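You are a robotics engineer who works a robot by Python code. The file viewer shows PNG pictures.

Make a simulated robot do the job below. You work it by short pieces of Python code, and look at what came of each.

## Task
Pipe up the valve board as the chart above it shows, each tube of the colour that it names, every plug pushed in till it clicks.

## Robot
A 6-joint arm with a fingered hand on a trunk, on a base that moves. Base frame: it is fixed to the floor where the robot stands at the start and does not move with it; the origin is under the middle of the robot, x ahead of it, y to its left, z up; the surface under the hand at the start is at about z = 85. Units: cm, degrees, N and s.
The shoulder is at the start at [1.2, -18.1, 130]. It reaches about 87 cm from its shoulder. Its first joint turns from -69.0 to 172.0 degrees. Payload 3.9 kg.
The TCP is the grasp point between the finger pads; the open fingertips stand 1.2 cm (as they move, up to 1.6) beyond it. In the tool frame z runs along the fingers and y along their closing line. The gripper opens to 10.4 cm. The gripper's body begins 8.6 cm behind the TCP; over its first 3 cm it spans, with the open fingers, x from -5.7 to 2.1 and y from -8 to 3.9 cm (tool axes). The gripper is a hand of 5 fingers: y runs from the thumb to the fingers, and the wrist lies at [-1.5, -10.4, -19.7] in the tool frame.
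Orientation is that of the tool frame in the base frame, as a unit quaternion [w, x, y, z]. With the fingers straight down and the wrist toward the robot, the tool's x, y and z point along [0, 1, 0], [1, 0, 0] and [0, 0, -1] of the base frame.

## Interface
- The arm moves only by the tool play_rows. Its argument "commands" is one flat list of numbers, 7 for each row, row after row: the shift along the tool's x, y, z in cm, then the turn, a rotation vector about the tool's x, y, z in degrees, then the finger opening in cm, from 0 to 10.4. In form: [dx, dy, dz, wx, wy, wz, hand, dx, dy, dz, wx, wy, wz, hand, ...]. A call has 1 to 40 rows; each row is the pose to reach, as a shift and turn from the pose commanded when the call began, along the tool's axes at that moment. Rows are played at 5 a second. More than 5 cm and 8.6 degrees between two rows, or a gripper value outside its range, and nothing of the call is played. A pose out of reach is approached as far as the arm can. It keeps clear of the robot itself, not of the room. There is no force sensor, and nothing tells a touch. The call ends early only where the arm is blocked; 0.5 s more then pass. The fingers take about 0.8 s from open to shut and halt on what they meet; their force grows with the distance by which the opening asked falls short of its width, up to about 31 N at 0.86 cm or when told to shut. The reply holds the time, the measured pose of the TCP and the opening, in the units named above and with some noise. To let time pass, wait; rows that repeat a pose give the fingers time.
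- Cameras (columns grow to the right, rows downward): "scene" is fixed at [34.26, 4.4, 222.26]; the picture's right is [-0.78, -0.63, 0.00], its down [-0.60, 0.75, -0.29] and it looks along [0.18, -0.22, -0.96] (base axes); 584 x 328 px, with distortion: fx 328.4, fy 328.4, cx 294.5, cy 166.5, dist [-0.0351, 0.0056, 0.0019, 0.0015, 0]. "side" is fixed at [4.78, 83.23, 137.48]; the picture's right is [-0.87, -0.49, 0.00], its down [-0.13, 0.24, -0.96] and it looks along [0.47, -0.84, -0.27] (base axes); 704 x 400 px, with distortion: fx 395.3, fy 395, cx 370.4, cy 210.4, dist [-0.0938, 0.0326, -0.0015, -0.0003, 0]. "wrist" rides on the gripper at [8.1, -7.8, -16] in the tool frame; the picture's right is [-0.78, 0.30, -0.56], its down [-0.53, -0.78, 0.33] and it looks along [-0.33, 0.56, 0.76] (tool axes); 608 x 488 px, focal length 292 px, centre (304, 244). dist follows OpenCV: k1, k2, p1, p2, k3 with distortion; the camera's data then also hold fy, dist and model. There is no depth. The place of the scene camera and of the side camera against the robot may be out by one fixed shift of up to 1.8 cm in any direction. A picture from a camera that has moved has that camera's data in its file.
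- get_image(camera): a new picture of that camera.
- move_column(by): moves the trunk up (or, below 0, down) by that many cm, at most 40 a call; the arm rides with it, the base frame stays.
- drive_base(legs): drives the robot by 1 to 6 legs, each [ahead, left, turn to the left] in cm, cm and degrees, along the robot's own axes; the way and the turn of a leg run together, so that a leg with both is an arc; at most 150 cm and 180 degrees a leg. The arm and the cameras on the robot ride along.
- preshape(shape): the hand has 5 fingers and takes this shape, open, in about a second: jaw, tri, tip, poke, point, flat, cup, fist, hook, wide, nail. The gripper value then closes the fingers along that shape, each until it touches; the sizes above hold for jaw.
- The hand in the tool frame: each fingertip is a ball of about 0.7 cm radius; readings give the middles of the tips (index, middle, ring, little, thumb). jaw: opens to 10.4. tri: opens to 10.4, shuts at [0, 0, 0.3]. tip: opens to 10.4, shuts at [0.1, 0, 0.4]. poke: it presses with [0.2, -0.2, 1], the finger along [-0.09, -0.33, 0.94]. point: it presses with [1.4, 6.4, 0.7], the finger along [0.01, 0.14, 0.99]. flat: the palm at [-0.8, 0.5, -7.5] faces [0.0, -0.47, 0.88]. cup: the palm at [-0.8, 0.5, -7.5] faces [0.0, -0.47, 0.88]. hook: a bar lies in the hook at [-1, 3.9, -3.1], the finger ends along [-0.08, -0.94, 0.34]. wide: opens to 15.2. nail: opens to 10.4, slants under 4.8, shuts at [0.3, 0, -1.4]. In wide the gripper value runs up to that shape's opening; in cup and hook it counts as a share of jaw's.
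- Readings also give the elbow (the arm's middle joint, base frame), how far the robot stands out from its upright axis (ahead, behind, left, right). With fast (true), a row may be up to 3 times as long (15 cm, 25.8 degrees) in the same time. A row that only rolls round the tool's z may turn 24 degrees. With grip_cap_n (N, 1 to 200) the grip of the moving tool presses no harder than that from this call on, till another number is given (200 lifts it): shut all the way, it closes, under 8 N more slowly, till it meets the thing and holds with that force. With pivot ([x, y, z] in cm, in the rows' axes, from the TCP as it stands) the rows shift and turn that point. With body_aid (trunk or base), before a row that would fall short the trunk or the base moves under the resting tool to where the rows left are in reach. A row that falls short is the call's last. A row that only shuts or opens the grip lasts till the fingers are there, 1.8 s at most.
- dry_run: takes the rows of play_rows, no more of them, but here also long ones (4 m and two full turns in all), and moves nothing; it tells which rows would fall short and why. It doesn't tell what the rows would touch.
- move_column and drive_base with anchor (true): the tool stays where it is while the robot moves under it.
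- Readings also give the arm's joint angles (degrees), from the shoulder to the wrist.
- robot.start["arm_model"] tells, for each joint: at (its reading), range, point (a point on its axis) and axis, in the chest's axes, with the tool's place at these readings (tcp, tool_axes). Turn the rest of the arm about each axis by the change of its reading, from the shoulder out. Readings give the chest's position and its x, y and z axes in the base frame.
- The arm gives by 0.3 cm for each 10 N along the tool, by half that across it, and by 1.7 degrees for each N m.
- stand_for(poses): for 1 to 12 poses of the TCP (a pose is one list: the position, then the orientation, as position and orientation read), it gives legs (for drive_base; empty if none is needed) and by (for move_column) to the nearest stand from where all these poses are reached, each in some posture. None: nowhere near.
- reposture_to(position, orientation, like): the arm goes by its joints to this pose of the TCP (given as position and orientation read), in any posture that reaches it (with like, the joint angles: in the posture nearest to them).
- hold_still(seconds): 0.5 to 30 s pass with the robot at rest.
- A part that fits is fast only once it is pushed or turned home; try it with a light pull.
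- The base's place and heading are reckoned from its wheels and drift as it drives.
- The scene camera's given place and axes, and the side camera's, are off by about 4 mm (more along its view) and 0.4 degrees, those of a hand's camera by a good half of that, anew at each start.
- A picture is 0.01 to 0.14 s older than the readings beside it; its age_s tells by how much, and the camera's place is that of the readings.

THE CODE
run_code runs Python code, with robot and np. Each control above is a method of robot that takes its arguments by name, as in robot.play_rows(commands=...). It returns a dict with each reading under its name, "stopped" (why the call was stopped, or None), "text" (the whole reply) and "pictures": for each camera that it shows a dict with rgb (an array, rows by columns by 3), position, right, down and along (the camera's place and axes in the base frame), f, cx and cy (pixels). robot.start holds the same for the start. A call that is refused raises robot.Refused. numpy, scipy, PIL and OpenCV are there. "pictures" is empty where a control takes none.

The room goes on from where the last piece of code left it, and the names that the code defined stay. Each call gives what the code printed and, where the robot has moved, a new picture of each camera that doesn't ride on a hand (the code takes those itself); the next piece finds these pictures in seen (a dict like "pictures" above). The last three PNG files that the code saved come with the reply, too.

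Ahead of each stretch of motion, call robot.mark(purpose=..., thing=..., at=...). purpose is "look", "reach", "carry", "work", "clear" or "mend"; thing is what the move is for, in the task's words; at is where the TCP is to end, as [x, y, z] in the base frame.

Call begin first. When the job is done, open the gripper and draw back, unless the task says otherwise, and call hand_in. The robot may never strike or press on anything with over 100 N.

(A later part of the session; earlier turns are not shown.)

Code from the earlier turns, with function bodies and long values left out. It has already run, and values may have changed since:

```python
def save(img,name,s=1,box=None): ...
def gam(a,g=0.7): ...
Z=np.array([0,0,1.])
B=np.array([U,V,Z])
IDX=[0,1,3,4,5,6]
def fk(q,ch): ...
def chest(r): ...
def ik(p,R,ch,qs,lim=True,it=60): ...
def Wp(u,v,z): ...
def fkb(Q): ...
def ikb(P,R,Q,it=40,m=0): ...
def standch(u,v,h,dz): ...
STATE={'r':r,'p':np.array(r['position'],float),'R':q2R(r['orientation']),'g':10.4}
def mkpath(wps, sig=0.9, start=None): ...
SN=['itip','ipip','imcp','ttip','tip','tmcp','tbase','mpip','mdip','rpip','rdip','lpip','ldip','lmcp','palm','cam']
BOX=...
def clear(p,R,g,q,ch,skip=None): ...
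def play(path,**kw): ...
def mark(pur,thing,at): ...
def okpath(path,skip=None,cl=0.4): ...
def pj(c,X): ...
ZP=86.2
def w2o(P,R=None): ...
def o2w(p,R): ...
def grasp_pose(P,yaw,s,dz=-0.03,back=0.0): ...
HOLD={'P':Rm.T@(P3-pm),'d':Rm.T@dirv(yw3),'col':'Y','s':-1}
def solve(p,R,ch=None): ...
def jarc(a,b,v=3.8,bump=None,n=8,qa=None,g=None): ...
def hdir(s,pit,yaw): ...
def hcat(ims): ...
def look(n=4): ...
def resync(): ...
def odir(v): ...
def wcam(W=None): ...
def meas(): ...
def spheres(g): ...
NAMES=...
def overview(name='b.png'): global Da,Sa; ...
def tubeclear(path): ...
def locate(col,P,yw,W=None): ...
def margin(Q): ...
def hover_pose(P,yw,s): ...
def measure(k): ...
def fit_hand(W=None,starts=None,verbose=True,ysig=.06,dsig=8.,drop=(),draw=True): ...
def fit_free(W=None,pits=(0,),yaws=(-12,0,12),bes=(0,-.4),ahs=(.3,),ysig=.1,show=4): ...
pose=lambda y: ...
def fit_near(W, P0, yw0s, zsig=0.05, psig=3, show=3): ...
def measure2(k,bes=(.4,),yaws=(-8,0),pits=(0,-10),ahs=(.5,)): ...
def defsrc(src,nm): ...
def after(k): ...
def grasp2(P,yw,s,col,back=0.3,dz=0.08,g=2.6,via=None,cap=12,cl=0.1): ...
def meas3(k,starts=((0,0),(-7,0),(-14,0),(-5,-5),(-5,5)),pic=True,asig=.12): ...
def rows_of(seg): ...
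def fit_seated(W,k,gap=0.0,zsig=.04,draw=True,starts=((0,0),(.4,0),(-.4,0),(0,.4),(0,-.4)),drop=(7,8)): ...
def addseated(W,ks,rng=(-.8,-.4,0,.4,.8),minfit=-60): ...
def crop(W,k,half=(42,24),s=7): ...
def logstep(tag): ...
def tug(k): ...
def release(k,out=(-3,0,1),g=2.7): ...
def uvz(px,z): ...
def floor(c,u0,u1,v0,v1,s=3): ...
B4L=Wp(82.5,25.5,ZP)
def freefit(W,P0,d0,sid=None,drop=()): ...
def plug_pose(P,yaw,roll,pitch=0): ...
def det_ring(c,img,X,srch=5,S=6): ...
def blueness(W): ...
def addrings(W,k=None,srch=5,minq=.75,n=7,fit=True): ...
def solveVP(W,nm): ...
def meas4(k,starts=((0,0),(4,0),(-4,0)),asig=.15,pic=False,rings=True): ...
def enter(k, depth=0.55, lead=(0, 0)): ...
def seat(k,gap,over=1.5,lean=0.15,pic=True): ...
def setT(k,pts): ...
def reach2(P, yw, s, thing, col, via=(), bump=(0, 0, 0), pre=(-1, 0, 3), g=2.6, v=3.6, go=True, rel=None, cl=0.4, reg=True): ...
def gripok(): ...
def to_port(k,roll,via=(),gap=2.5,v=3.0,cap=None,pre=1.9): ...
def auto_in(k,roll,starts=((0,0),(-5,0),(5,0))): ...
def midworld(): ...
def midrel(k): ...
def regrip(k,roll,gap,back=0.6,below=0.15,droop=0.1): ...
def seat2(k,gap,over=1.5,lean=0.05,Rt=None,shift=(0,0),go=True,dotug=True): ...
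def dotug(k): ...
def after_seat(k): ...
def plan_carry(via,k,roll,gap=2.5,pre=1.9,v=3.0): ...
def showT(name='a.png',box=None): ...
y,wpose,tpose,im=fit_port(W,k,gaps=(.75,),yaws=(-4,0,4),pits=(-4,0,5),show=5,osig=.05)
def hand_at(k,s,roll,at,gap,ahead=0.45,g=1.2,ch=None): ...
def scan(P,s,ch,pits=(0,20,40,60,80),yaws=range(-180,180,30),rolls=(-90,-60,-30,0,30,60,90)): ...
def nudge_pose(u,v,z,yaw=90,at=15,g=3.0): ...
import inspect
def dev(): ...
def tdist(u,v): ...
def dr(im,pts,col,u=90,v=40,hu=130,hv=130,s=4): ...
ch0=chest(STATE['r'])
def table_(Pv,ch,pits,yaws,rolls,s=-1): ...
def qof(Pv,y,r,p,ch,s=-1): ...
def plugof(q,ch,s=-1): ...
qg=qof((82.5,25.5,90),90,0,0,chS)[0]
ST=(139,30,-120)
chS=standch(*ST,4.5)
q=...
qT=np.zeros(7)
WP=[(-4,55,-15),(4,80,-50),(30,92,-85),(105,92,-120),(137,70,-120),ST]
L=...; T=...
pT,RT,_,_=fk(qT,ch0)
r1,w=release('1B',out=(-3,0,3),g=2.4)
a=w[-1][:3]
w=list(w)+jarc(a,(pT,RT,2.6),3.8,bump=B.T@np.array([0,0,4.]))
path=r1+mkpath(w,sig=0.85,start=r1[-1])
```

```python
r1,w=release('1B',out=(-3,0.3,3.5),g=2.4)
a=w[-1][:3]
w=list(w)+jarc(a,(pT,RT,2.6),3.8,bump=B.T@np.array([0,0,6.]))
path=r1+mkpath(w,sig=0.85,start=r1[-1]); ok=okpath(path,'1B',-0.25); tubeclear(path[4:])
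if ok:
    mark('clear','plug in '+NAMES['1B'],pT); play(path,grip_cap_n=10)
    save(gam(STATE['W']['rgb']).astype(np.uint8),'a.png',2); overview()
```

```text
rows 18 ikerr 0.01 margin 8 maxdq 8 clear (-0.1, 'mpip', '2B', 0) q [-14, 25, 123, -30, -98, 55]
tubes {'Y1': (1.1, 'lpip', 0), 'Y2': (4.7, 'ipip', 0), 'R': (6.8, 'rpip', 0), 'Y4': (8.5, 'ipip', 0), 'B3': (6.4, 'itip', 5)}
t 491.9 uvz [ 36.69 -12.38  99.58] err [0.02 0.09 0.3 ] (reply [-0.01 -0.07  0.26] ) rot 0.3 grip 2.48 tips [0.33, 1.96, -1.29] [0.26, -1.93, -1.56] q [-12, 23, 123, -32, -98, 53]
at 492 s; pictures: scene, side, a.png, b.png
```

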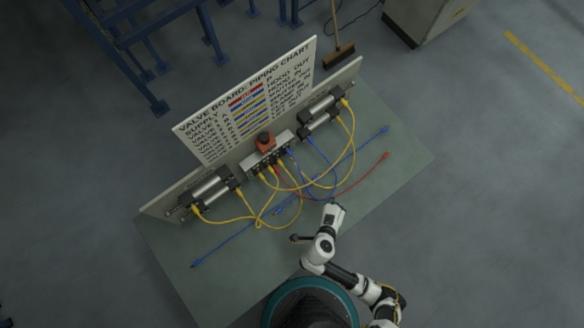

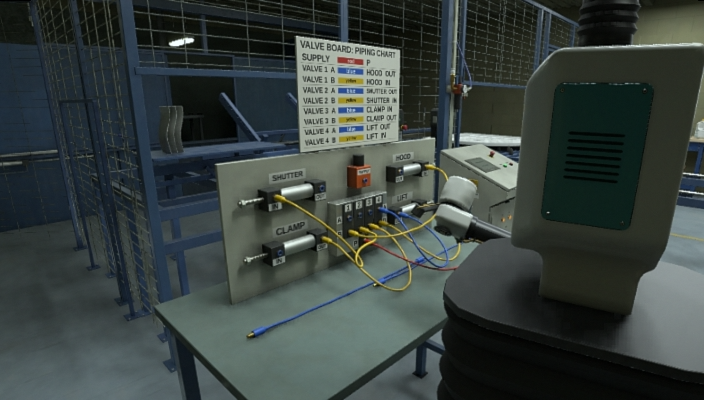

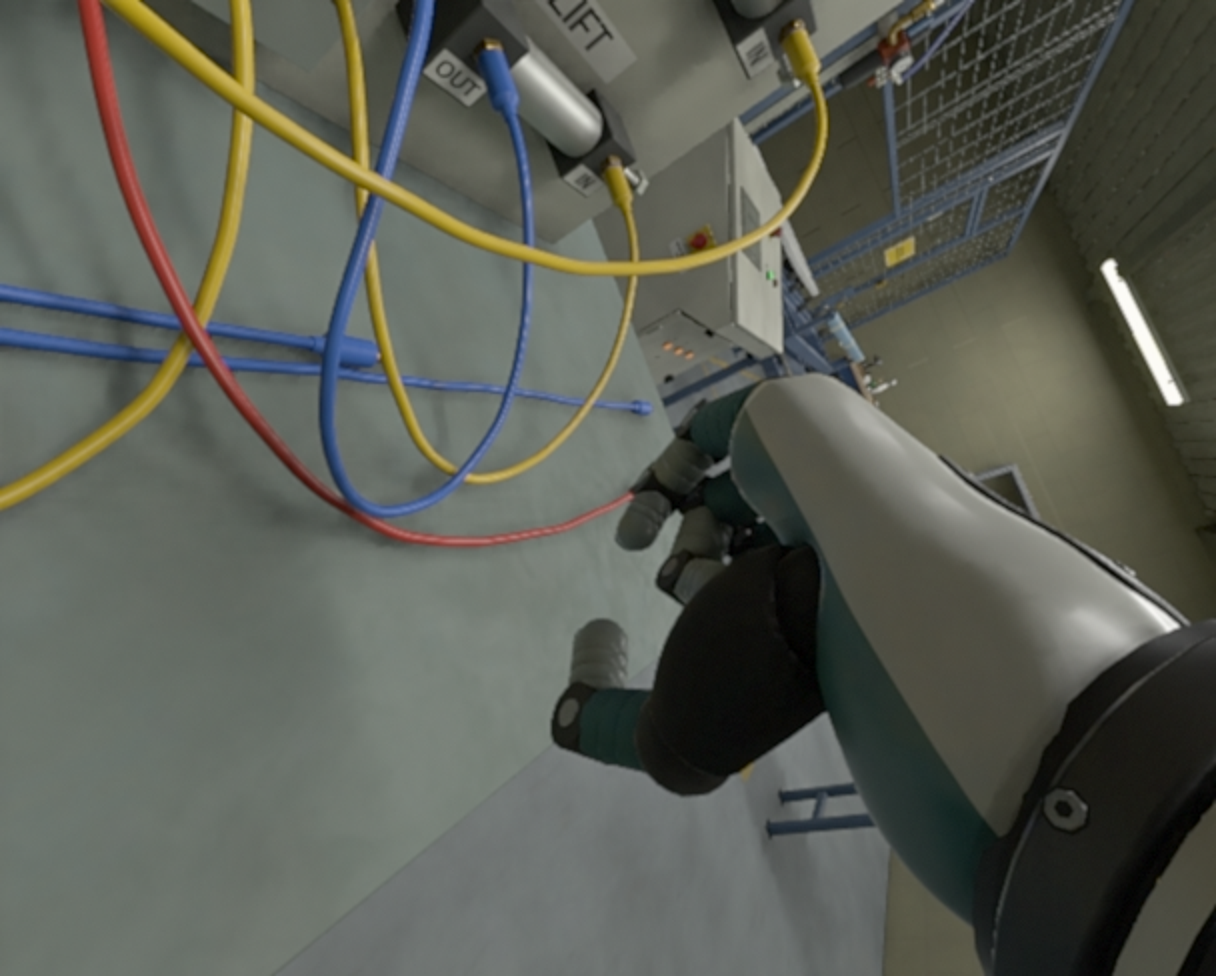

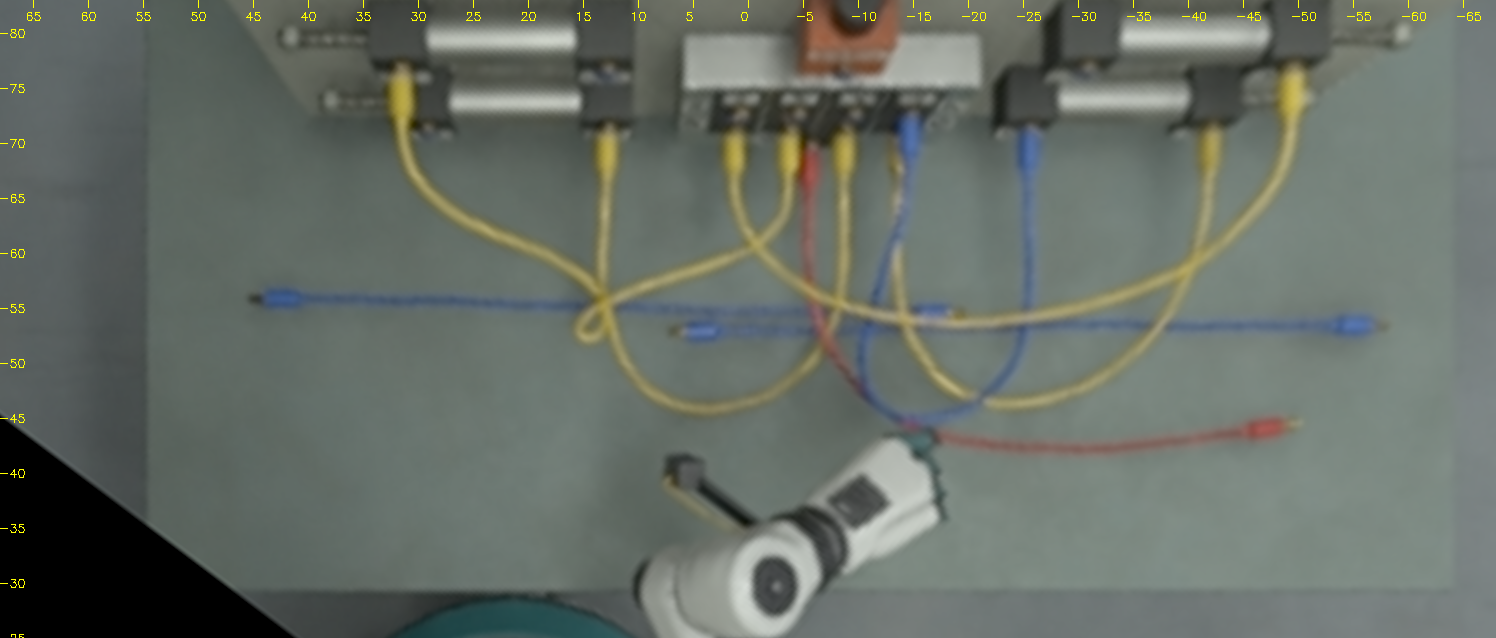

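```python
defsrc('''def drive_legs(L):
    global STAND
    r=robot.drive_base(legs=L); STATE['r']=r
    SO[max(SO)+1]=SO[STAND].copy(); STAND=max(SO); look(3); resync(); print('drove to',np.round(base_w(),1),'clock',r['clock'],'tcp',B@o2wP(STATE['p']),r['stopped'] or '')
''','drive_legs')
ARC=True; L=legs_to(WP[:1]); print(L,track(L)[-1],track(L,arc=False)[-1])
mark('reach','plug of the blue tube behind the board',w2o(B4L+3*Z))
drive_legs(L)
save(gam(STATE['W']['rgb']).astype(np.uint8),'a.png',1.5)
```

```text
[[-3.1, 29.0, -28.1]] [ -4.06  55.03 -14.96] [-11.05  53.81 -14.96]
drove to [ -4.1  56.  -15. ] clock 494.6 tcp [13.34  4.94 99.56]
at 495 s; pictures: scene, side, a.png
```

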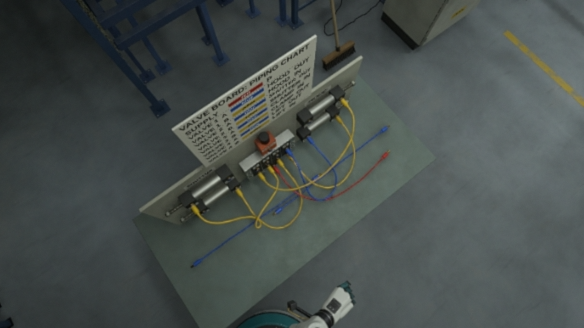

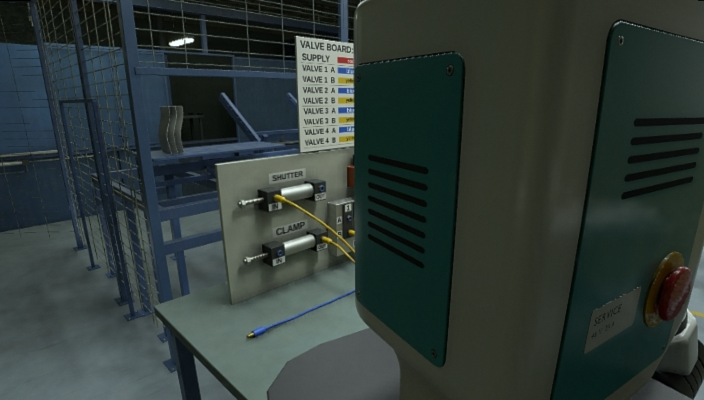

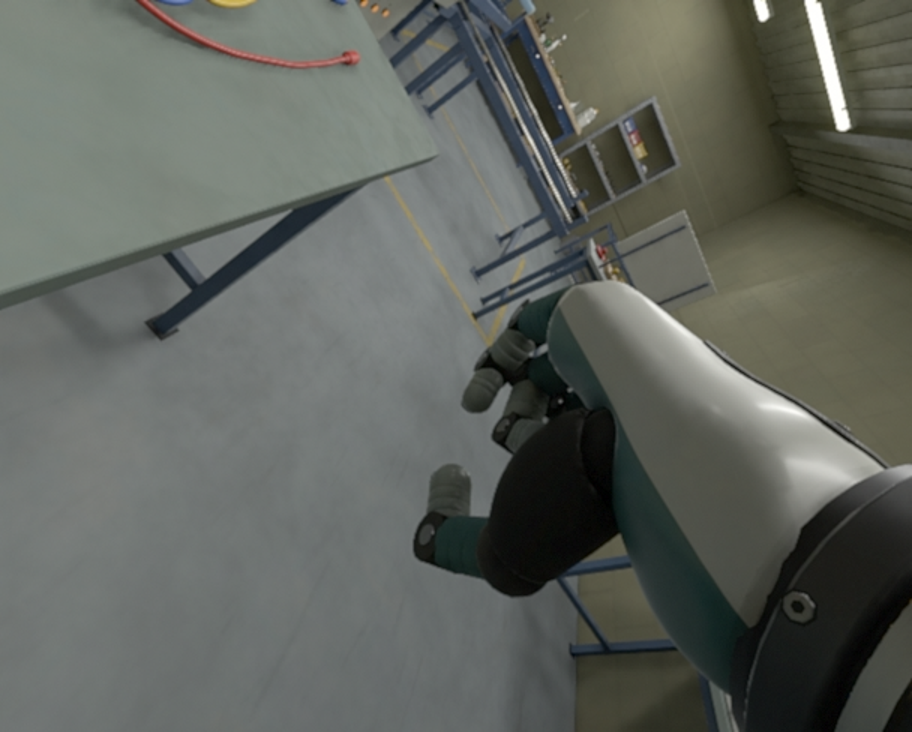

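```python
WP2=[(4,78,-48),(30,91,-85),(105,91,-120),(138,62,-120)]
L=legs_to(WP2); T=track(L); q=np.array(STATE['r']['joint angles'],float); ride2(q,T); print(L,min(np.hypot(T[:,0]+15.3,T[:,1]-81.9)))
drive_legs(L)
save(gam(STATE['W']['rgb']).astype(np.uint8),'a.png',2)
```

```text
{'table': (14.7, 40)} base-table min 33.1
[[13.0, 5.0, 100.0, 33.0], [1.0, 14.0, 100.0, 33.0], [-9.0, 26.0, 100.0, 34.0], [-13.0, 41.0, 100.0, 34.0], [-12.0, 57.0, 100.0, 36.0], [18.0, 77.0, 100.0, 42.0], [52.0, 87.0, 100.0, 41.0], [68.0, 73.0, 100.0, 41.0], [85.0, 58.0, 100.0, 52.0]]
[[-4.6, 23.3, -33.0], [-1.6, 29.5, -37.0], [-16.5, 74.4, -35.0], [8.6, 43.1, 0.0]] 18.44749914002555
drove to [ 135.4   59.2 -123.3] clock 505.4 tcp [81.39 58.28 99.65]
at 505 s; pictures: scene, side, a.png
```

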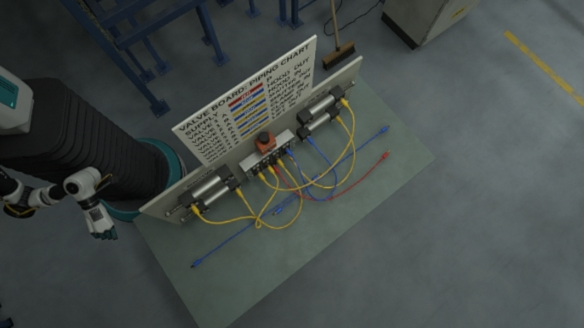

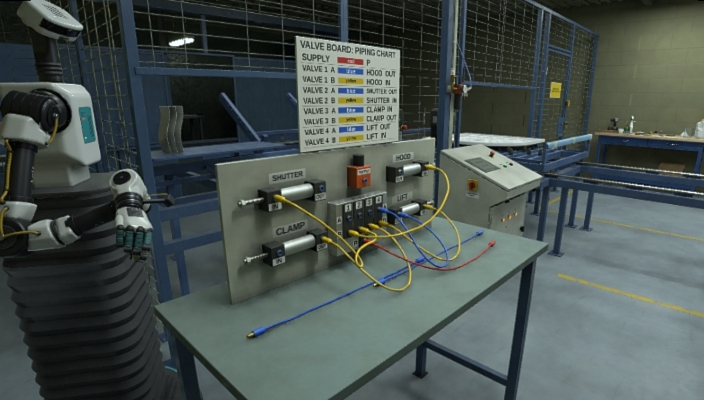

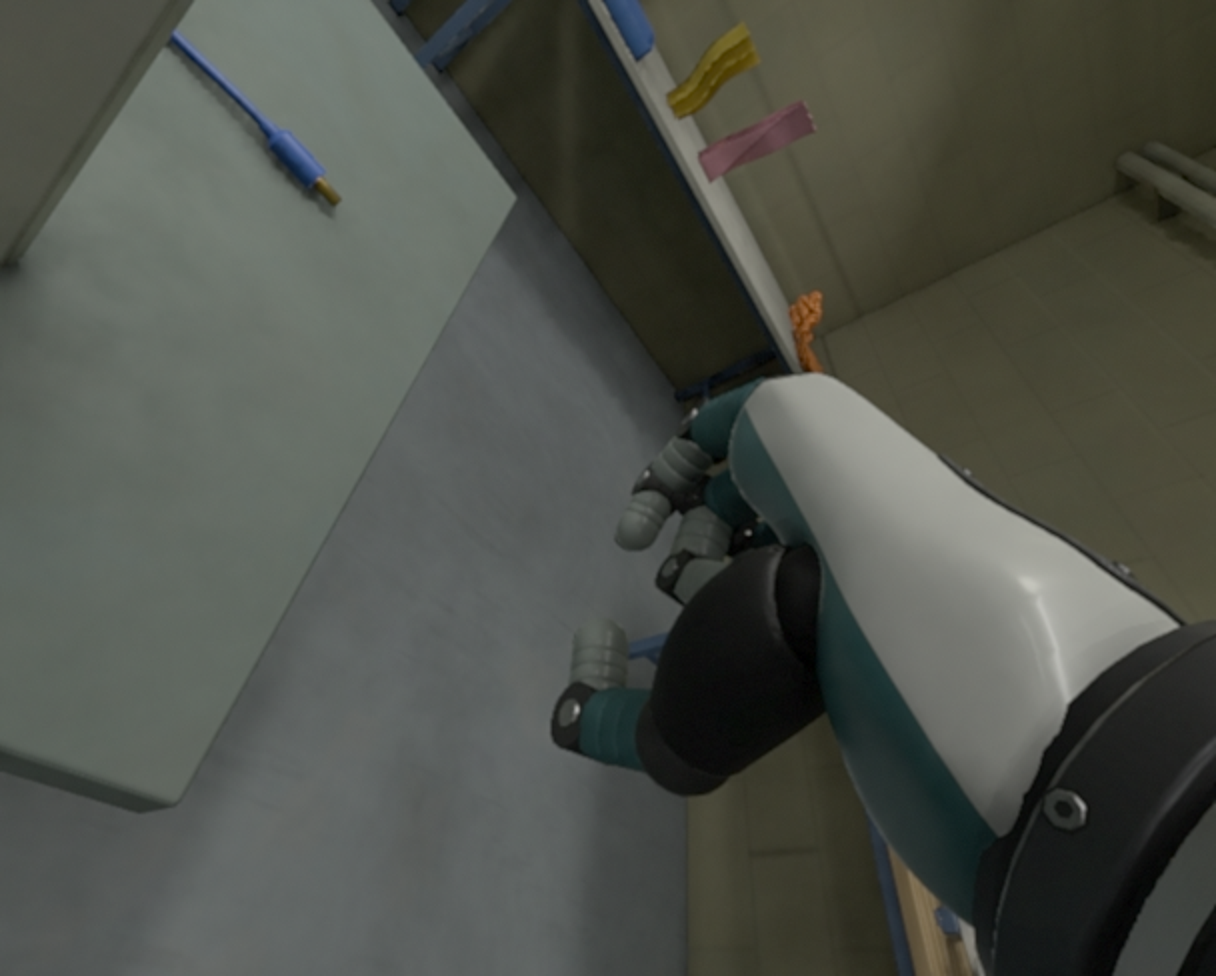

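```python
W=STATE['W']; c=wcam(W)
obs=[((517,197),85.06,(29.2,54.7)),((178,803),85.06,(86.4,54.7)),((12,263),85.06,(73,40.3)),((297,158),85.87,(55.7,42.9))]
A=[];Bk=[]
for px,z,uv in obs:
    P=bp(c,np.array(px)/2-.25,z); print((B@P).round(1),uv); A.append(P[:2]); Bk.append(Wp(*uv,0)[:2])
```

```text
[29.1 55.7 85.1] (29.2, 54.7)
[87.1 54.9 85.1] (86.4, 54.7)
[73.  40.1 85.1] (73, 40.3)
[55.6 42.6 85.9] (55.7, 42.9)
at 505 s; pictures: none, as the robot has not moved
```

```python
L=legs_to([(139.5,31,-119)]); T=track(L,n=20); q=np.array(STATE['r']['joint angles'],float); ride2(q,T); print(L)
drive_legs(L)
save(gam(STATE['W']['rgb']).astype(np.uint8),'a.png',2)
c=wcam(); print(pj(c,B4L)*2)
```

```text
{'table': (14.5, 10), 'board': (5.0, 10), 'cl': (9.3, 16), 'sh': (9.6, 15), 'rodl': (8.2, 11)} base-table min 49.8
[[82.0, 58.0, 100.0, 49.0], [83.0, 50.0, 100.0, 50.0], [84.0, 42.0, 100.0, 51.0], [85.0, 34.0, 100.0, 52.0], [86.0, 26.0, 100.0, 53.0]]
[[22.0, 18.1, 4.3]]
drove to [ 139.8   31.  -118.7] clock 507.9 tcp [85.85 26.1  99.58] 
[[366.1  609.06]]
at 508 s; pictures: scene, side, a.png
```

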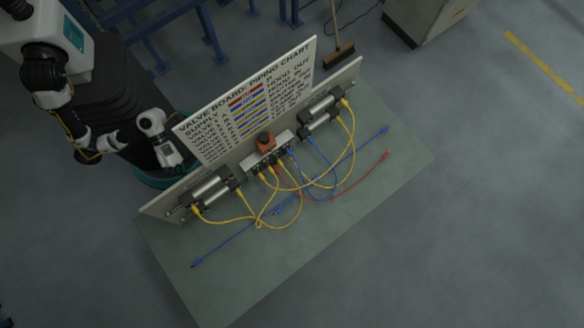

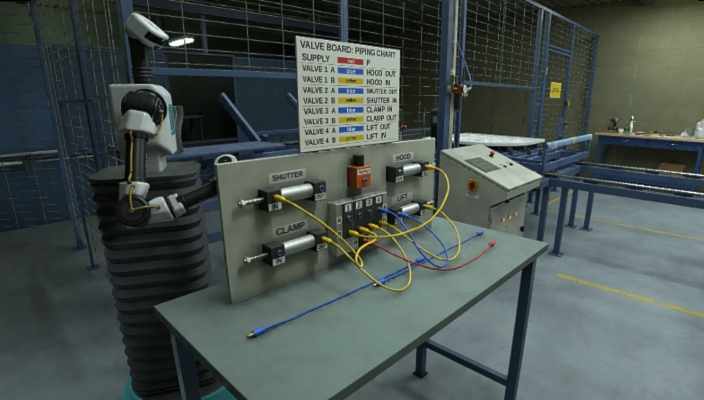

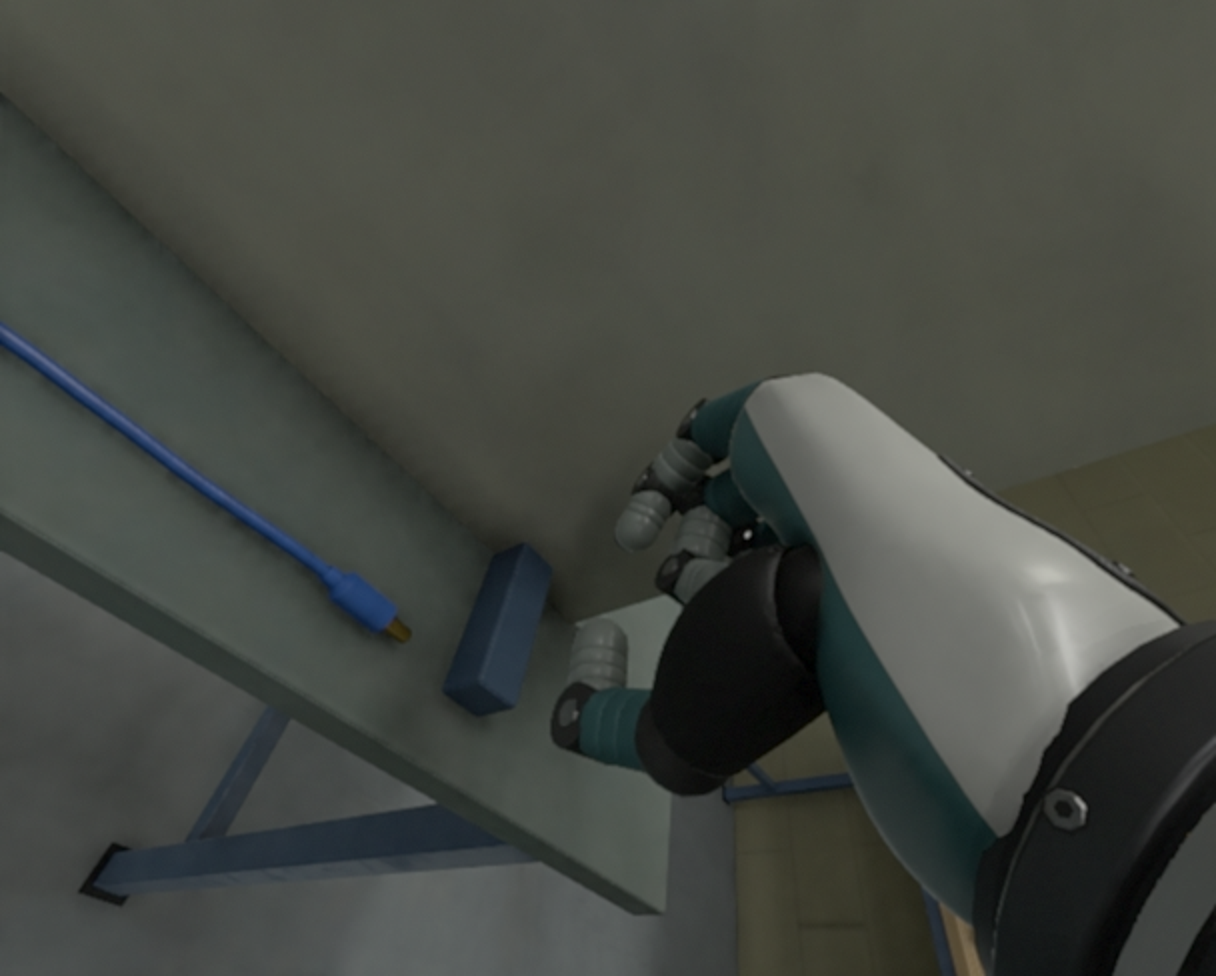

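```python
W=look(8); c=wcam(W)
P4,yw4,im=locate('B',B4L,90,W)
for px,z in [((443,690),85.06),((478,716),85.06)]: print((B@bp(c,np.array(px)/2-.25,z)).round(1))
for z in (86.5,87,87.5): print(z,[(B@bp(c,np.array(px)/2-.25,z)).round(1).tolist() for px in ((480,690),(517,707),(525,545),(551,570))])
BOX['foot']=((74,84),(31,35),(85,87.6))
ch0=chest(STATE['r'])
p,R=grasp_pose(P4,yw4,-1,0.1,0.4); q,m=solve(p,R); print(m,np.round(q[IDX]),clear(p,R,2.6,q,ch0))
pw,Rw=o2w(p,R); s_=spheres(2.6); print(dict(zip(SN,((pw+s_[:,:3]@Rw.T)@B.T).round(1).tolist())))
save(im,'a.png')
```

```text
plug [82.29 25.15 85.86] yaw 87.3 off 0.94 rms 0.19
[83.2 31.7 85.1]
[83.3 34.4 85.1]
86.5 [[82.8, 32.9, 86.5], [82.4, 35.7, 86.5], [72.5, 32.9, 86.5], [72.5, 35.6, 86.5]]
87 [[83.2, 32.5, 87.0], [82.7, 35.3, 87.0], [73.1, 32.5, 87.0], [73.1, 35.2, 87.0]]
87.5 [[83.5, 32.1, 87.5], [83.0, 34.8, 87.5], [73.6, 32.1, 87.5], [73.6, 34.7, 87.5]]
20.286590478481727 [ 11.  13.  68. -42. -95.  46.] (1.5, 'tip', 'table')
{'itip': [80.2, 24.8, 86.0], 'ipip': [78.1, 23.0, 87.9], 'imcp': [79.0, 19.9, 90.2], 'ttip': [84.2, 24.7, 86.0], 'tip': [86.6, 24.0, 86.6], 'tmcp': [87.1, 21.1, 89.4], 'tbase': [86.9, 18.4, 92.0], 'mpip': [79.0, 24.5, 88.2], 'mdip': [81.6, 24.4, 88.0], 'rpip': [79.0, 25.1, 89.8], 'rdip': [81.7, 24.9, 89.7], 'lpip': [79.3, 25.6, 91.3], 'ldip': [81.8, 25.4, 91.2], 'lmcp': [79.5, 23.2, 94.2], 'palm': [84.9, 18.1, 94.4], 'cam': [89.8, 7.4, 90.5]}
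at 508 s; pictures: a.png
```

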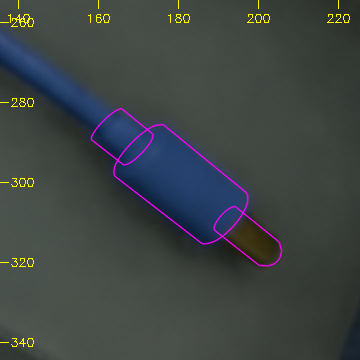

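```python
hv,Rg=hover_pose(P4,yw4,-1); hv=hv-1.2*Z
resync(); path=mkpath([(hv+odir(Wp(1,0,3)),Rg,2.6,3.0),(hv,Rg,2.6,2.2)],sig=0.85)
if okpath(path):
    mark('reach','plug of the blue tube behind the board',hv); play(path,grip_cap_n=10); W=look(8)
    P4,yw4,im1=locate('B',P4,yw4,W); P4n,yw4n,im2=fit_near(W,P4,(yw4,))
    save(hcat([gam(W['rgb']).astype(np.uint8),im1,im2]),'a.png')
```

```text
rows 10 ikerr 0.01 margin 12 maxdq 9 clear (2.2, 'ipip', 'board', 8) q [9, 14, 75, -41, -99, 42]
t 510.8 uvz [81.87 24.07 88.35] err [-0.01  0.26 -0.  ] (reply [-0.08  0.26  0.06] ) rot 0.1 grip 2.49 tips [0.33, 1.96, -1.29] [0.26, -1.93, -1.56] q [9, 14, 76, -41, -100, 41] 
plug [82.37 25.01 85.86] yaw 87.4 off 0.81 rms 0.15
 -41.1 [82.4  24.95 85.89] [-2.97 89.24]
 -38.1 [82.39 24.64 85.88] [ 4.34 81.87]
 -36.6 [82.41 25.45 85.89] [ 3.81 83.03]
at 511 s; pictures: scene, side, a.png
```

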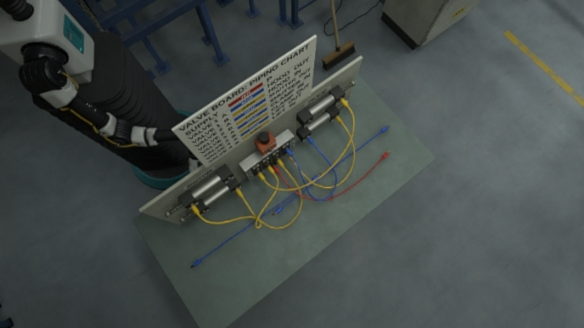

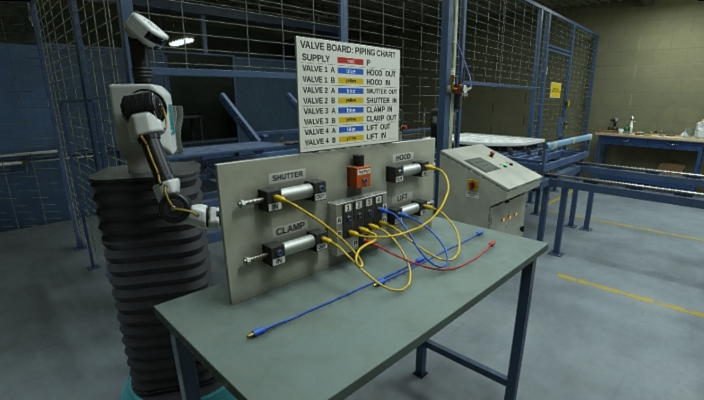

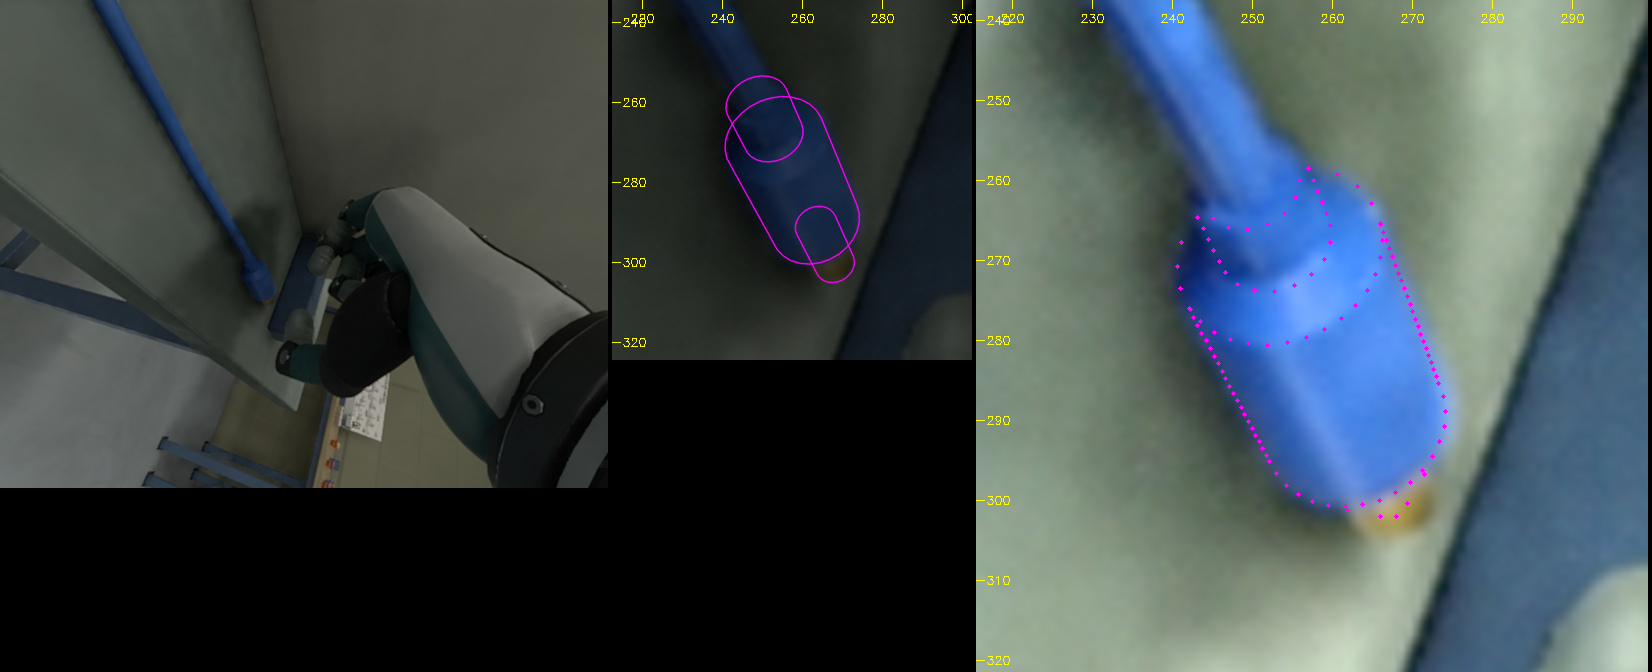

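```python
Pg=Wp(82.38,25.05,ZP); mark('reach','plug of the blue tube behind the board',grasp_pose(Pg,88,-1,0.1,0.35)[0])
im=grasp2(Pg,88,-1,'B',back=0.35,dz=0.1,g=2.6)
print(gripok(),HOLD)
save(hcat([gam(STATE['W']['rgb']).astype(np.uint8),im]),'a.png')
```

```text
rows 5 ikerr 0.01 margin 16 maxdq 3 clear (1.5, 'tip', 'table', 4) q [10, 13, 68, -42, -94, 45]
t 513.2 uvz [81.76 23.23 85.1 ] err [-0.18 -0.22 -0.05] (reply [-0.22 -0.19 -0.01] ) rot 0.3 grip 1.18 tips [0.32, 1.27, -1.41] [0.3, -1.5, -1.59] q [10, 13, 69, -43, -95, 45] 
expected ahead 0.66 below 0.04 side -0.10 half-width 1.39
  fit -42.9 [-0.14 -0.08 -0.93] pitch 0.5 yaw 1.3 |  fit -42.0 [-0.11 -0.08 -0.97] pitch -0.3 yaw -1.5 | below tips 0.05 ahead 0.73
  POOR FIT
False {'P': array([-0.11, -0.05, -0.99]), 'd': array([-0.68,  0.  ,  0.73]), 'col': 'B', 's': -1, 'fit': np.float64(-42.939290700033695), 'ah': np.float64(0.658116790270049)}
at 513 s; pictures: scene, side, a.png
```

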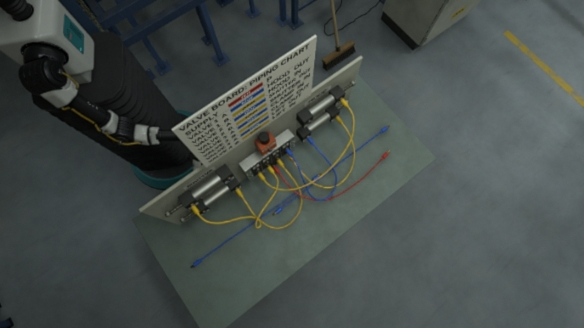

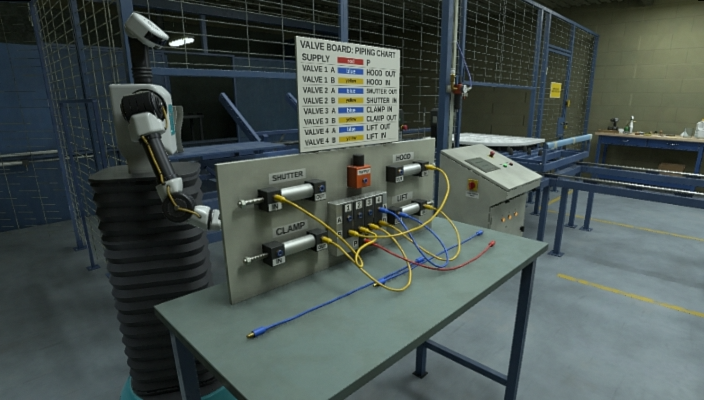

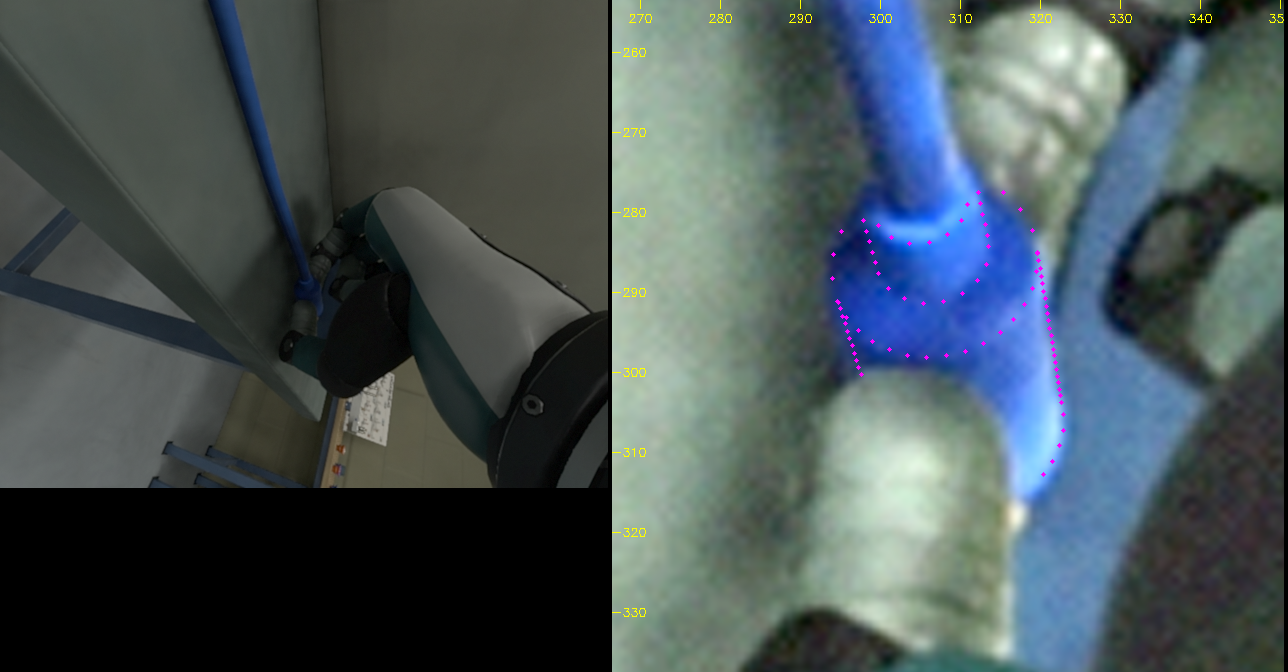

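```python
HOLD.update(P=np.array([-0.13,-0.08,-0.95]),d=hdir(-1,0,0))
ch0=chest(STATE['r']); chW=(o2w(ch0[0],ch0[1])); q0=np.array(STATE['r']['joint angles'],float)
qA=qof((92,8,150),-90,0,55,chW)[0]; print(np.round(qA[IDX]))
for f in np.linspace(0,1,11): print(np.round((q0+(qA-q0)*f)[IDX]).astype(int).tolist(),plugof(q0+(qA-q0)*f,chW))
import time; t=time.time()
for i in range(200): fk(q0,chW)
print((time.time()-t)/200)
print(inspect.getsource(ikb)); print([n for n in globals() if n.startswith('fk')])
```

```text
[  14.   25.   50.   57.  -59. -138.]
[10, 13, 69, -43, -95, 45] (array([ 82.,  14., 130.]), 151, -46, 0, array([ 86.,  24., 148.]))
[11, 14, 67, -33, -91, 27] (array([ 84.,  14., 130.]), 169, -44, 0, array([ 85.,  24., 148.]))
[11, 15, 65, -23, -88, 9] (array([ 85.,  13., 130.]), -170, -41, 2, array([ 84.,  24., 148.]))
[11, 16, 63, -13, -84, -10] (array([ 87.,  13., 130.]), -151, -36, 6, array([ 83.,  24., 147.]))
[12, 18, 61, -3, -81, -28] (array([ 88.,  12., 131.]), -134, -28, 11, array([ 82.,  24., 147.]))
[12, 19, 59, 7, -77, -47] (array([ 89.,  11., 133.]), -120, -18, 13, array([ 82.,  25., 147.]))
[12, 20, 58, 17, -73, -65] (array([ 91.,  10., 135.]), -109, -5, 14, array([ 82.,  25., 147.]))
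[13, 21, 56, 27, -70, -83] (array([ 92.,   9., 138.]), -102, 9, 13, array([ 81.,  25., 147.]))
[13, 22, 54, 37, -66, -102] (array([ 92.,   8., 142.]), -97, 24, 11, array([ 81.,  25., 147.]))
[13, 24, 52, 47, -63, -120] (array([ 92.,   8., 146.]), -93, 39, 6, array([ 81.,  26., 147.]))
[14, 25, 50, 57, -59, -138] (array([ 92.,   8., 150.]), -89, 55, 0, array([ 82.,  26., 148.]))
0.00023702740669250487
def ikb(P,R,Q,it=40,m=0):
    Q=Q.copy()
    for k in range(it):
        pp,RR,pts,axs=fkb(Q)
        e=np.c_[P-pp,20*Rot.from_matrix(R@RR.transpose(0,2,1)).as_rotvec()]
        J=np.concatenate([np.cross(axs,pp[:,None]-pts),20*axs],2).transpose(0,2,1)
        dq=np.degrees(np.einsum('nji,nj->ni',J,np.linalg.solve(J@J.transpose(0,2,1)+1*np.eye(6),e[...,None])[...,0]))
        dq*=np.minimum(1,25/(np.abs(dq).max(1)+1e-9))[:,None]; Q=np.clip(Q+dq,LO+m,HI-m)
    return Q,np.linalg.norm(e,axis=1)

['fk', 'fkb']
at 513 s; pictures: none, as the robot has not moved
```

```python
q0=np.array(robot.start['arm_model']['at'],float); QREF=q0.copy()
defsrc(inspect.getsource(fk).replace('q0[i]','QREF[i]'),'fk'); defsrc(inspect.getsource(fkb).replace('q0[i]','QREF[i]'),'fkb')
qn=np.array(STATE['r']['joint angles'],float); print(plugof(qn,chW), fk(qn,ch0)[0]-meas()[0])
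qA=qof((92,8,150),-90,0,55,chW)[0]; print(np.round(qA[IDX]))
for f in np.linspace(0,1,11): print(np.round((qn+(qA-qn)*f)[IDX]).astype(int).tolist(),plugof(qn+(qA-qn)*f,chW))
```

```text
(array([82., 24., 86.]), 87, 0, 0, array([ 92.,  12., 100.])) [ 0.29 -0.07  0.35]
[ 34.  90. 102. 164. -56. 172.]
[10, 13, 69, -43, -95, 45] (array([82., 24., 86.]), 87, 0, 0, array([ 92.,  12., 100.]))
[13, 20, 72, -22, -91, 58] (array([78., 22., 86.]), 78, -21, -1, array([ 86.,  14., 104.]))
[15, 28, 75, -1, -87, 71] (array([74., 19., 89.]), 64, -41, -11, array([ 81.,  17., 109.]))
[17, 36, 79, 19, -83, 83] (array([71., 15., 94.]), 37, -55, -35, array([ 77.,  19., 113.]))
[20, 44, 82, 40, -79, 96] (array([ 70.,  11., 100.]), 0, -54, -71, array([ 74.,  20., 118.]))
[22, 52, 85, 61, -75, 109] (array([ 70.,   7., 108.]), -22, -40, -92, array([ 72.,  22., 124.]))
[25, 59, 88, 81, -71, 121] (array([ 71.,   5., 117.]), -29, -21, -100, array([ 72.,  23., 129.]))
[27, 67, 92, 102, -68, 134] (array([ 74.,   4., 126.]), -31, -1, -101, array([ 72.,  24., 134.]))
[29, 75, 95, 123, -64, 147] (array([ 79.,   5., 135.]), -29, 17, -97, array([ 74.,  25., 140.]))
[32, 83, 98, 143, -60, 159] (array([ 84.,   6., 143.]), -29, 36, -89, array([ 77.,  26., 144.]))
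[34, 90, 102, 164, -56, 172] (array([ 90.,   8., 150.]), -34, 52, -73, array([ 81.,  27., 149.]))
at 513 s; pictures: none, as the robot has not moved
```

```python
from scipy.interpolate import CubicSpline
from scipy.optimize import least_squares
SPH=spheres(1.5)
def evalQ(Qs,ch):
    p,R,pts,axs=fkb(Qs); p=p@ch[1].T+ch[0]; R=ch[1]@R; pts=pts@ch[1].T+ch[0]; axs=axs@ch[1].T
    Pp=(p+R@HOLD['P'])@B.T; d=(R@HOLD['d'])@B.T
    C=np.concatenate([p[:,None]+np.einsum('nij,kj->nki',R,SPH[:,:3]),(pts[:,4]+4*axs[:,5])[:,None],pts[:,4][:,None],(pts[:,4]-7*axs[:,4])[:,None]],1)@B.T
    return Pp,d,C,np.r_[SPH[:,3],4.4,4.5,4.6],R
def liftcost(x,qs_,qe,ret=False):
    K=np.vstack([qs_,x.reshape(-1,6),qe]); tt=np.linspace(0,1,36); Qs=CubicSpline(np.linspace(0,1,len(K)),K,bc_type='natural')(tt)
    Pp,d,C,rad,R=evalQ(Qs,chW); h=np.maximum(Pp[:,2]-86,0); nat=np.radians(90*(1-np.exp(-h/19))); az=np.arctan2(Pp[:,1]+34,Pp[:,0]-80.5)
    dn=np.c_[np.cos(nat)*np.cos(az),np.cos(nat)*np.sin(az),np.sin(nat)]; dl=np.degrees(np.arccos(np.clip((d*dn).sum(1),-1,1)))
    ub=(C[:,:,0]-rad).min(1); zb=(C[:,:,2]-rad)[:,[1,2,4,5,6,7,8,9,10,11,12,13,14,15]].min(1); mg=margin(Qs)
    if ret: return Qs,Pp,d,dl,ub,zb,mg
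    return np.r_[np.maximum(dl-18,0)*.25,np.maximum(14-mg,0)*1.0,np.maximum(77+np.minimum(tt*20,3)-ub,0)*2,np.maximum(85.6+np.minimum(tt*20,3)-zb,0)*2,np.maximum(86+tt*40-Pp[:,2],0)*.7,np.maximum(Pp[:,0]-96,0)*.4,np.maximum(Pp[:,1]-25,0)*.6,np.maximum(-8-Pp[:,1],0)*.4,np.maximum(0,-np.diff(Pp[:,2]))*2,(np.diff(Qs,axis=0)*.07).ravel(),(np.diff(Pp,axis=0)*.3).ravel()]
outs=[]
for Pv,y,r_,pt in [((92,4,150),-90,0,60),((92,4,150),-120,30,60),((90,0,150),-105,15,60),((94,4,150),-120,30,68)]:
    p,R=wpose(Wp(*Pv),y,r_,pt,-1); qi=np.zeros(7); qi[IDX]=[55,37,95,105,-60,-120]; qe,e=ik(p,R,chW,qi)
    for seed in range(3):
        rs=np.random.RandomState(seed); x0=np.array([qn[IDX]+(qe[IDX]-qn[IDX])*f for f in (.2,.4,.6,.8)]); 
        if seed: x0=x0+np.array([[0,-8,10,-30,0,0],[10,-15,20,-70,20,10],[10,-20,20,-70,40,10],[0,-10,20,-30,30,0]])*(1 if seed==1 else .5)
        s=least_squares(liftcost,x0.ravel(),args=(qn[IDX],qe[IDX]),max_nfev=60); o=liftcost(s.x,qn[IDX],qe[IDX],True); outs.append((s.cost,s.x,qe,o))
        print(Pv,y,r_,pt,np.round(qe[IDX]).astype(int).tolist(),'cost %.1f maxdl %.0f minmg %.0f'%(s.cost,o[3].max(),o[6].min()))
outs.sort(key=lambda a:a[0]); Qs,Pp,d,dl,ub,zb,mg=outs[0][3]
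for i in range(0,36,2): q=np.zeros(7); q[IDX]=Qs[i]; print(np.round(Qs[i]).astype(int).tolist(),plugof(q,chW),int(dl[i]),int(ub[i]),int(mg[i]))
```

```text
(92, 4, 150) -90 0 60 [42, 73, 104, 154, -51, -143] cost 62.1 maxdl 33 minmg 10
(92, 4, 150) -90 0 60 [42, 73, 104, 154, -51, -143] cost 546.7 maxdl 33 minmg -3
(92, 4, 150) -90 0 60 [42, 73, 104, 154, -51, -143] cost 400.8 maxdl 33 minmg 1
(92, 4, 150) -120 30 60 [31, 82, 106, 164, -37, -159] cost 147.6 maxdl 31 minmg 0
(92, 4, 150) -120 30 60 [31, 82, 106, 164, -37, -159] cost 148.0 maxdl 31 minmg -0
(92, 4, 150) -120 30 60 [31, 82, 106, 164, -37, -159] cost 473.2 maxdl 31 minmg -0
(90, 0, 150) -105 15 60 [46, 61, 102, 140, -49, -133] cost 63.0 maxdl 33 minmg 14
(90, 0, 150) -105 15 60 [46, 61, 102, 140, -49, -133] cost 62.7 maxdl 33 minmg 14
(90, 0, 150) -105 15 60 [46, 61, 102, 140, -49, -133] cost 461.9 maxdl 33 minmg -1
(94, 4, 150) -120 30 68 [30, 81, 106, 164, -38, -172] cost 170.0 maxdl 26 minmg -0
(94, 4, 150) -120 30 68 [30, 81, 106, 164, -38, -172] cost 157.6 maxdl 27 minmg 0
(94, 4, 150) -120 30 68 [30, 81, 106, 164, -38, -172] cost 438.8 maxdl 31 minmg -0
[10, 13, 69, -43, -95, 45] (array([82., 24., 86.]), 87, 0, 0, array([ 92.,  12., 100.])) 0 77 20
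[8, 11, 72, -60, -94, 33] (array([82., 24., 92.]), 97, 14, 5, array([ 96.,  11., 101.])) 12 78 18
[7, 9, 76, -75, -92, 21] (array([83., 23., 98.]), 103, 29, 8, array([ 99.,  10., 102.])) 17 79 15
[5, 9, 82, -86, -88, 9] (array([ 83.,  22., 103.]), 109, 43, 9, array([101.,  10., 104.])) 18 80 14
[3, 10, 89, -91, -80, -3] (array([ 83.,  20., 109.]), 117, 54, 7, array([102.,  11., 106.])) 17 80 14
[2, 14, 97, -90, -70, -15] (array([ 82.,  19., 115.]), 131, 62, 1, array([102.,  13., 110.])) 18 80 16
[1, 18, 106, -84, -59, -26] (array([ 82.,  16., 121.]), 150, 69, -7, array([102.,  15., 114.])) 18 79 20
[1, 23, 114, -75, -49, -36] (array([ 82.,  14., 126.]), 173, 74, -18, array([102.,  17., 119.])) 17 80 24
[2, 27, 120, -63, -41, -45] (array([ 83.,  12., 131.]), -164, 77, -30, array([101.,  19., 123.])) 17 81 23
[4, 31, 125, -48, -35, -55] (array([ 84.,   9., 134.]), -143, 77, -41, array([100.,  20., 126.])) 17 83 19
[7, 33, 127, -27, -31, -69] (array([ 85.,   7., 137.]), -123, 77, -49, array([ 99.,  20., 129.])) 18 83 16
[13, 34, 129, -1, -26, -89] (array([ 87.,   3., 139.]), -99, 77, -60, array([ 96.,  20., 131.])) 17 85 14
[19, 34, 130, 31, -22, -113] (array([ 90.,  -0., 143.]), -59, 80, -86, array([ 95.,  18., 133.])) 12 85 13
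[25, 35, 129, 63, -19, -135] (array([ 94.,  -3., 146.]), -7, 81, -126, array([ 94.,  15., 134.])) 8 86 13
[30, 38, 126, 92, -20, -152] (array([ 96.,  -4., 148.]), 16, 81, -139, array([ 93.,  13., 136.])) 6 87 14
[35, 45, 122, 115, -25, -158] (array([ 97.,  -4., 149.]), -15, 83, -97, array([ 91.,  13., 138.])) 6 86 13
[38, 55, 115, 133, -34, -156] (array([ 95.,  -3., 149.]), -71, 77, -31, array([ 88.,  15., 140.])) 14 83 16
[41, 67, 108, 147, -45, -148] (array([ 93.,   1., 149.]), -86, 66, -6, array([ 83.,  19., 144.])) 26 78 16
at 513 s; pictures: none, as the robot has not moved
```

```python
qI=np.array([15,31,103,41,-72,-91.])
def liftcost2(x,qs_):
    K=x.reshape(-1,6); r=liftcost(K[:-1].ravel(),qs_,K[-1]); Pp,d,C,rad,R=evalQ(K[-1:],chW); Qs=liftcost(K[:-1].ravel(),qs_,K[-1],True)[0]
    return np.r_[r,(Pp[0,2]-150.5)*5,(K[-1]-qI)*.03,np.maximum(Qs[:,4]+26,0)*.5,(Pp[0,0]-89)*.5,(Pp[0,1]-0)*.3]
best=None
x0=np.array([[5,9,82,-86,-88,9],[1,18,106,-84,-59,-26],[4,31,125,-48,-35,-55],[19,34,125,15,-28,-100],[35,35,115,50,-35,-120.]])
for x_ in (x0,x0+np.array([[0]*6,[0]*6,[10,-5,-10,-20,0,0],[20,-10,-15,-40,0,20],[20,-10,-15,-40,0,20]])):
    s=least_squares(liftcost2,x_.ravel(),args=(qn[IDX],),max_nfev=100); K=s.x.reshape(-1,6); o=liftcost(K[:-1].ravel(),qn[IDX],K[-1],True); print(s.cost)
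    if best is None or s.cost<best[0]: best=(s.cost,K,o)
Qs,Pp,d,dl,ub,zb,mg=best[2]
for i in list(range(0,36,2))+[35]: q=np.zeros(7); q[IDX]=Qs[i]; print(np.round(Qs[i]).astype(int).tolist(),plugof(q,chW),int(dl[i]),int(ub[i]),int(mg[i]))
```

```text
12.074344676466472
12.074344748495099
[10, 13, 69, -43, -95, 45] (array([82., 24., 86.]), 87, 0, 0, array([ 92.,  12., 100.])) 0 77 20
[9, 11, 71, -55, -95, 36] (array([83., 24., 90.]), 94, 10, 3, array([ 95.,  11., 100.])) 8 78 19
[8, 9, 73, -66, -95, 27] (array([83., 24., 94.]), 99, 21, 5, array([ 98.,  10., 101.])) 14 79 16
[7, 8, 76, -76, -93, 18] (array([84., 23., 98.]), 104, 31, 6, array([ 99.,   9., 102.])) 17 80 14
[6, 8, 80, -84, -90, 9] (array([ 84.,  22., 102.]), 108, 41, 6, array([101.,  10., 103.])) 18 80 13
[4, 9, 85, -88, -85, 1] (array([ 83.,  21., 106.]), 113, 49, 6, array([101.,  10., 105.])) 18 80 14
[3, 11, 90, -91, -79, -7] (array([ 83.,  20., 110.]), 120, 56, 4, array([101.,  11., 107.])) 17 80 15
[3, 13, 95, -91, -73, -15] (array([ 82.,  19., 114.]), 129, 62, 0, array([102.,  12., 110.])) 17 79 16
[3, 14, 101, -89, -66, -23] (array([ 82.,  18., 118.]), 138, 66, -3, array([102.,  13., 113.])) 17 80 18
[4, 16, 107, -84, -60, -31] (array([ 82.,  16., 122.]), 148, 69, -7, array([102.,  14., 116.])) 17 80 20
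[5, 17, 112, -78, -54, -39] (array([ 82.,  14., 126.]), 157, 70, -9, array([102.,  15., 120.])) 18 80 22
[8, 17, 117, -69, -49, -47] (array([ 82.,  13., 130.]), 163, 71, -8, array([102.,  16., 123.])) 18 81 24
[10, 18, 121, -58, -44, -54] (array([ 83.,  11., 133.]), 167, 72, -4, array([102.,  17., 126.])) 18 81 22
[14, 19, 125, -46, -41, -61] (array([ 84.,   9., 137.]), 169, 72, 3, array([101.,  18., 129.])) 17 82 19
[18, 19, 128, -33, -39, -68] (array([ 84.,   8., 140.]), 169, 72, 13, array([101.,  18., 131.])) 17 83 16
[22, 20, 129, -20, -38, -74] (array([ 85.,   6., 143.]), 169, 72, 21, array([100.,  18., 134.])) 17 84 14
[27, 21, 130, -7, -38, -79] (array([ 86.,   4., 145.]), 172, 72, 27, array([ 99.,  18., 136.])) 18 84 14
[32, 21, 130, 5, -39, -84] (array([ 88.,   2., 148.]), 176, 72, 32, array([ 98.,  17., 139.])) 18 85 13
[35, 22, 130, 12, -40, -86] (array([ 89.,   1., 150.]), 178, 73, 34, array([ 98.,  17., 140.])) 17 86 13
at 513 s; pictures: none, as the robot has not moved
```

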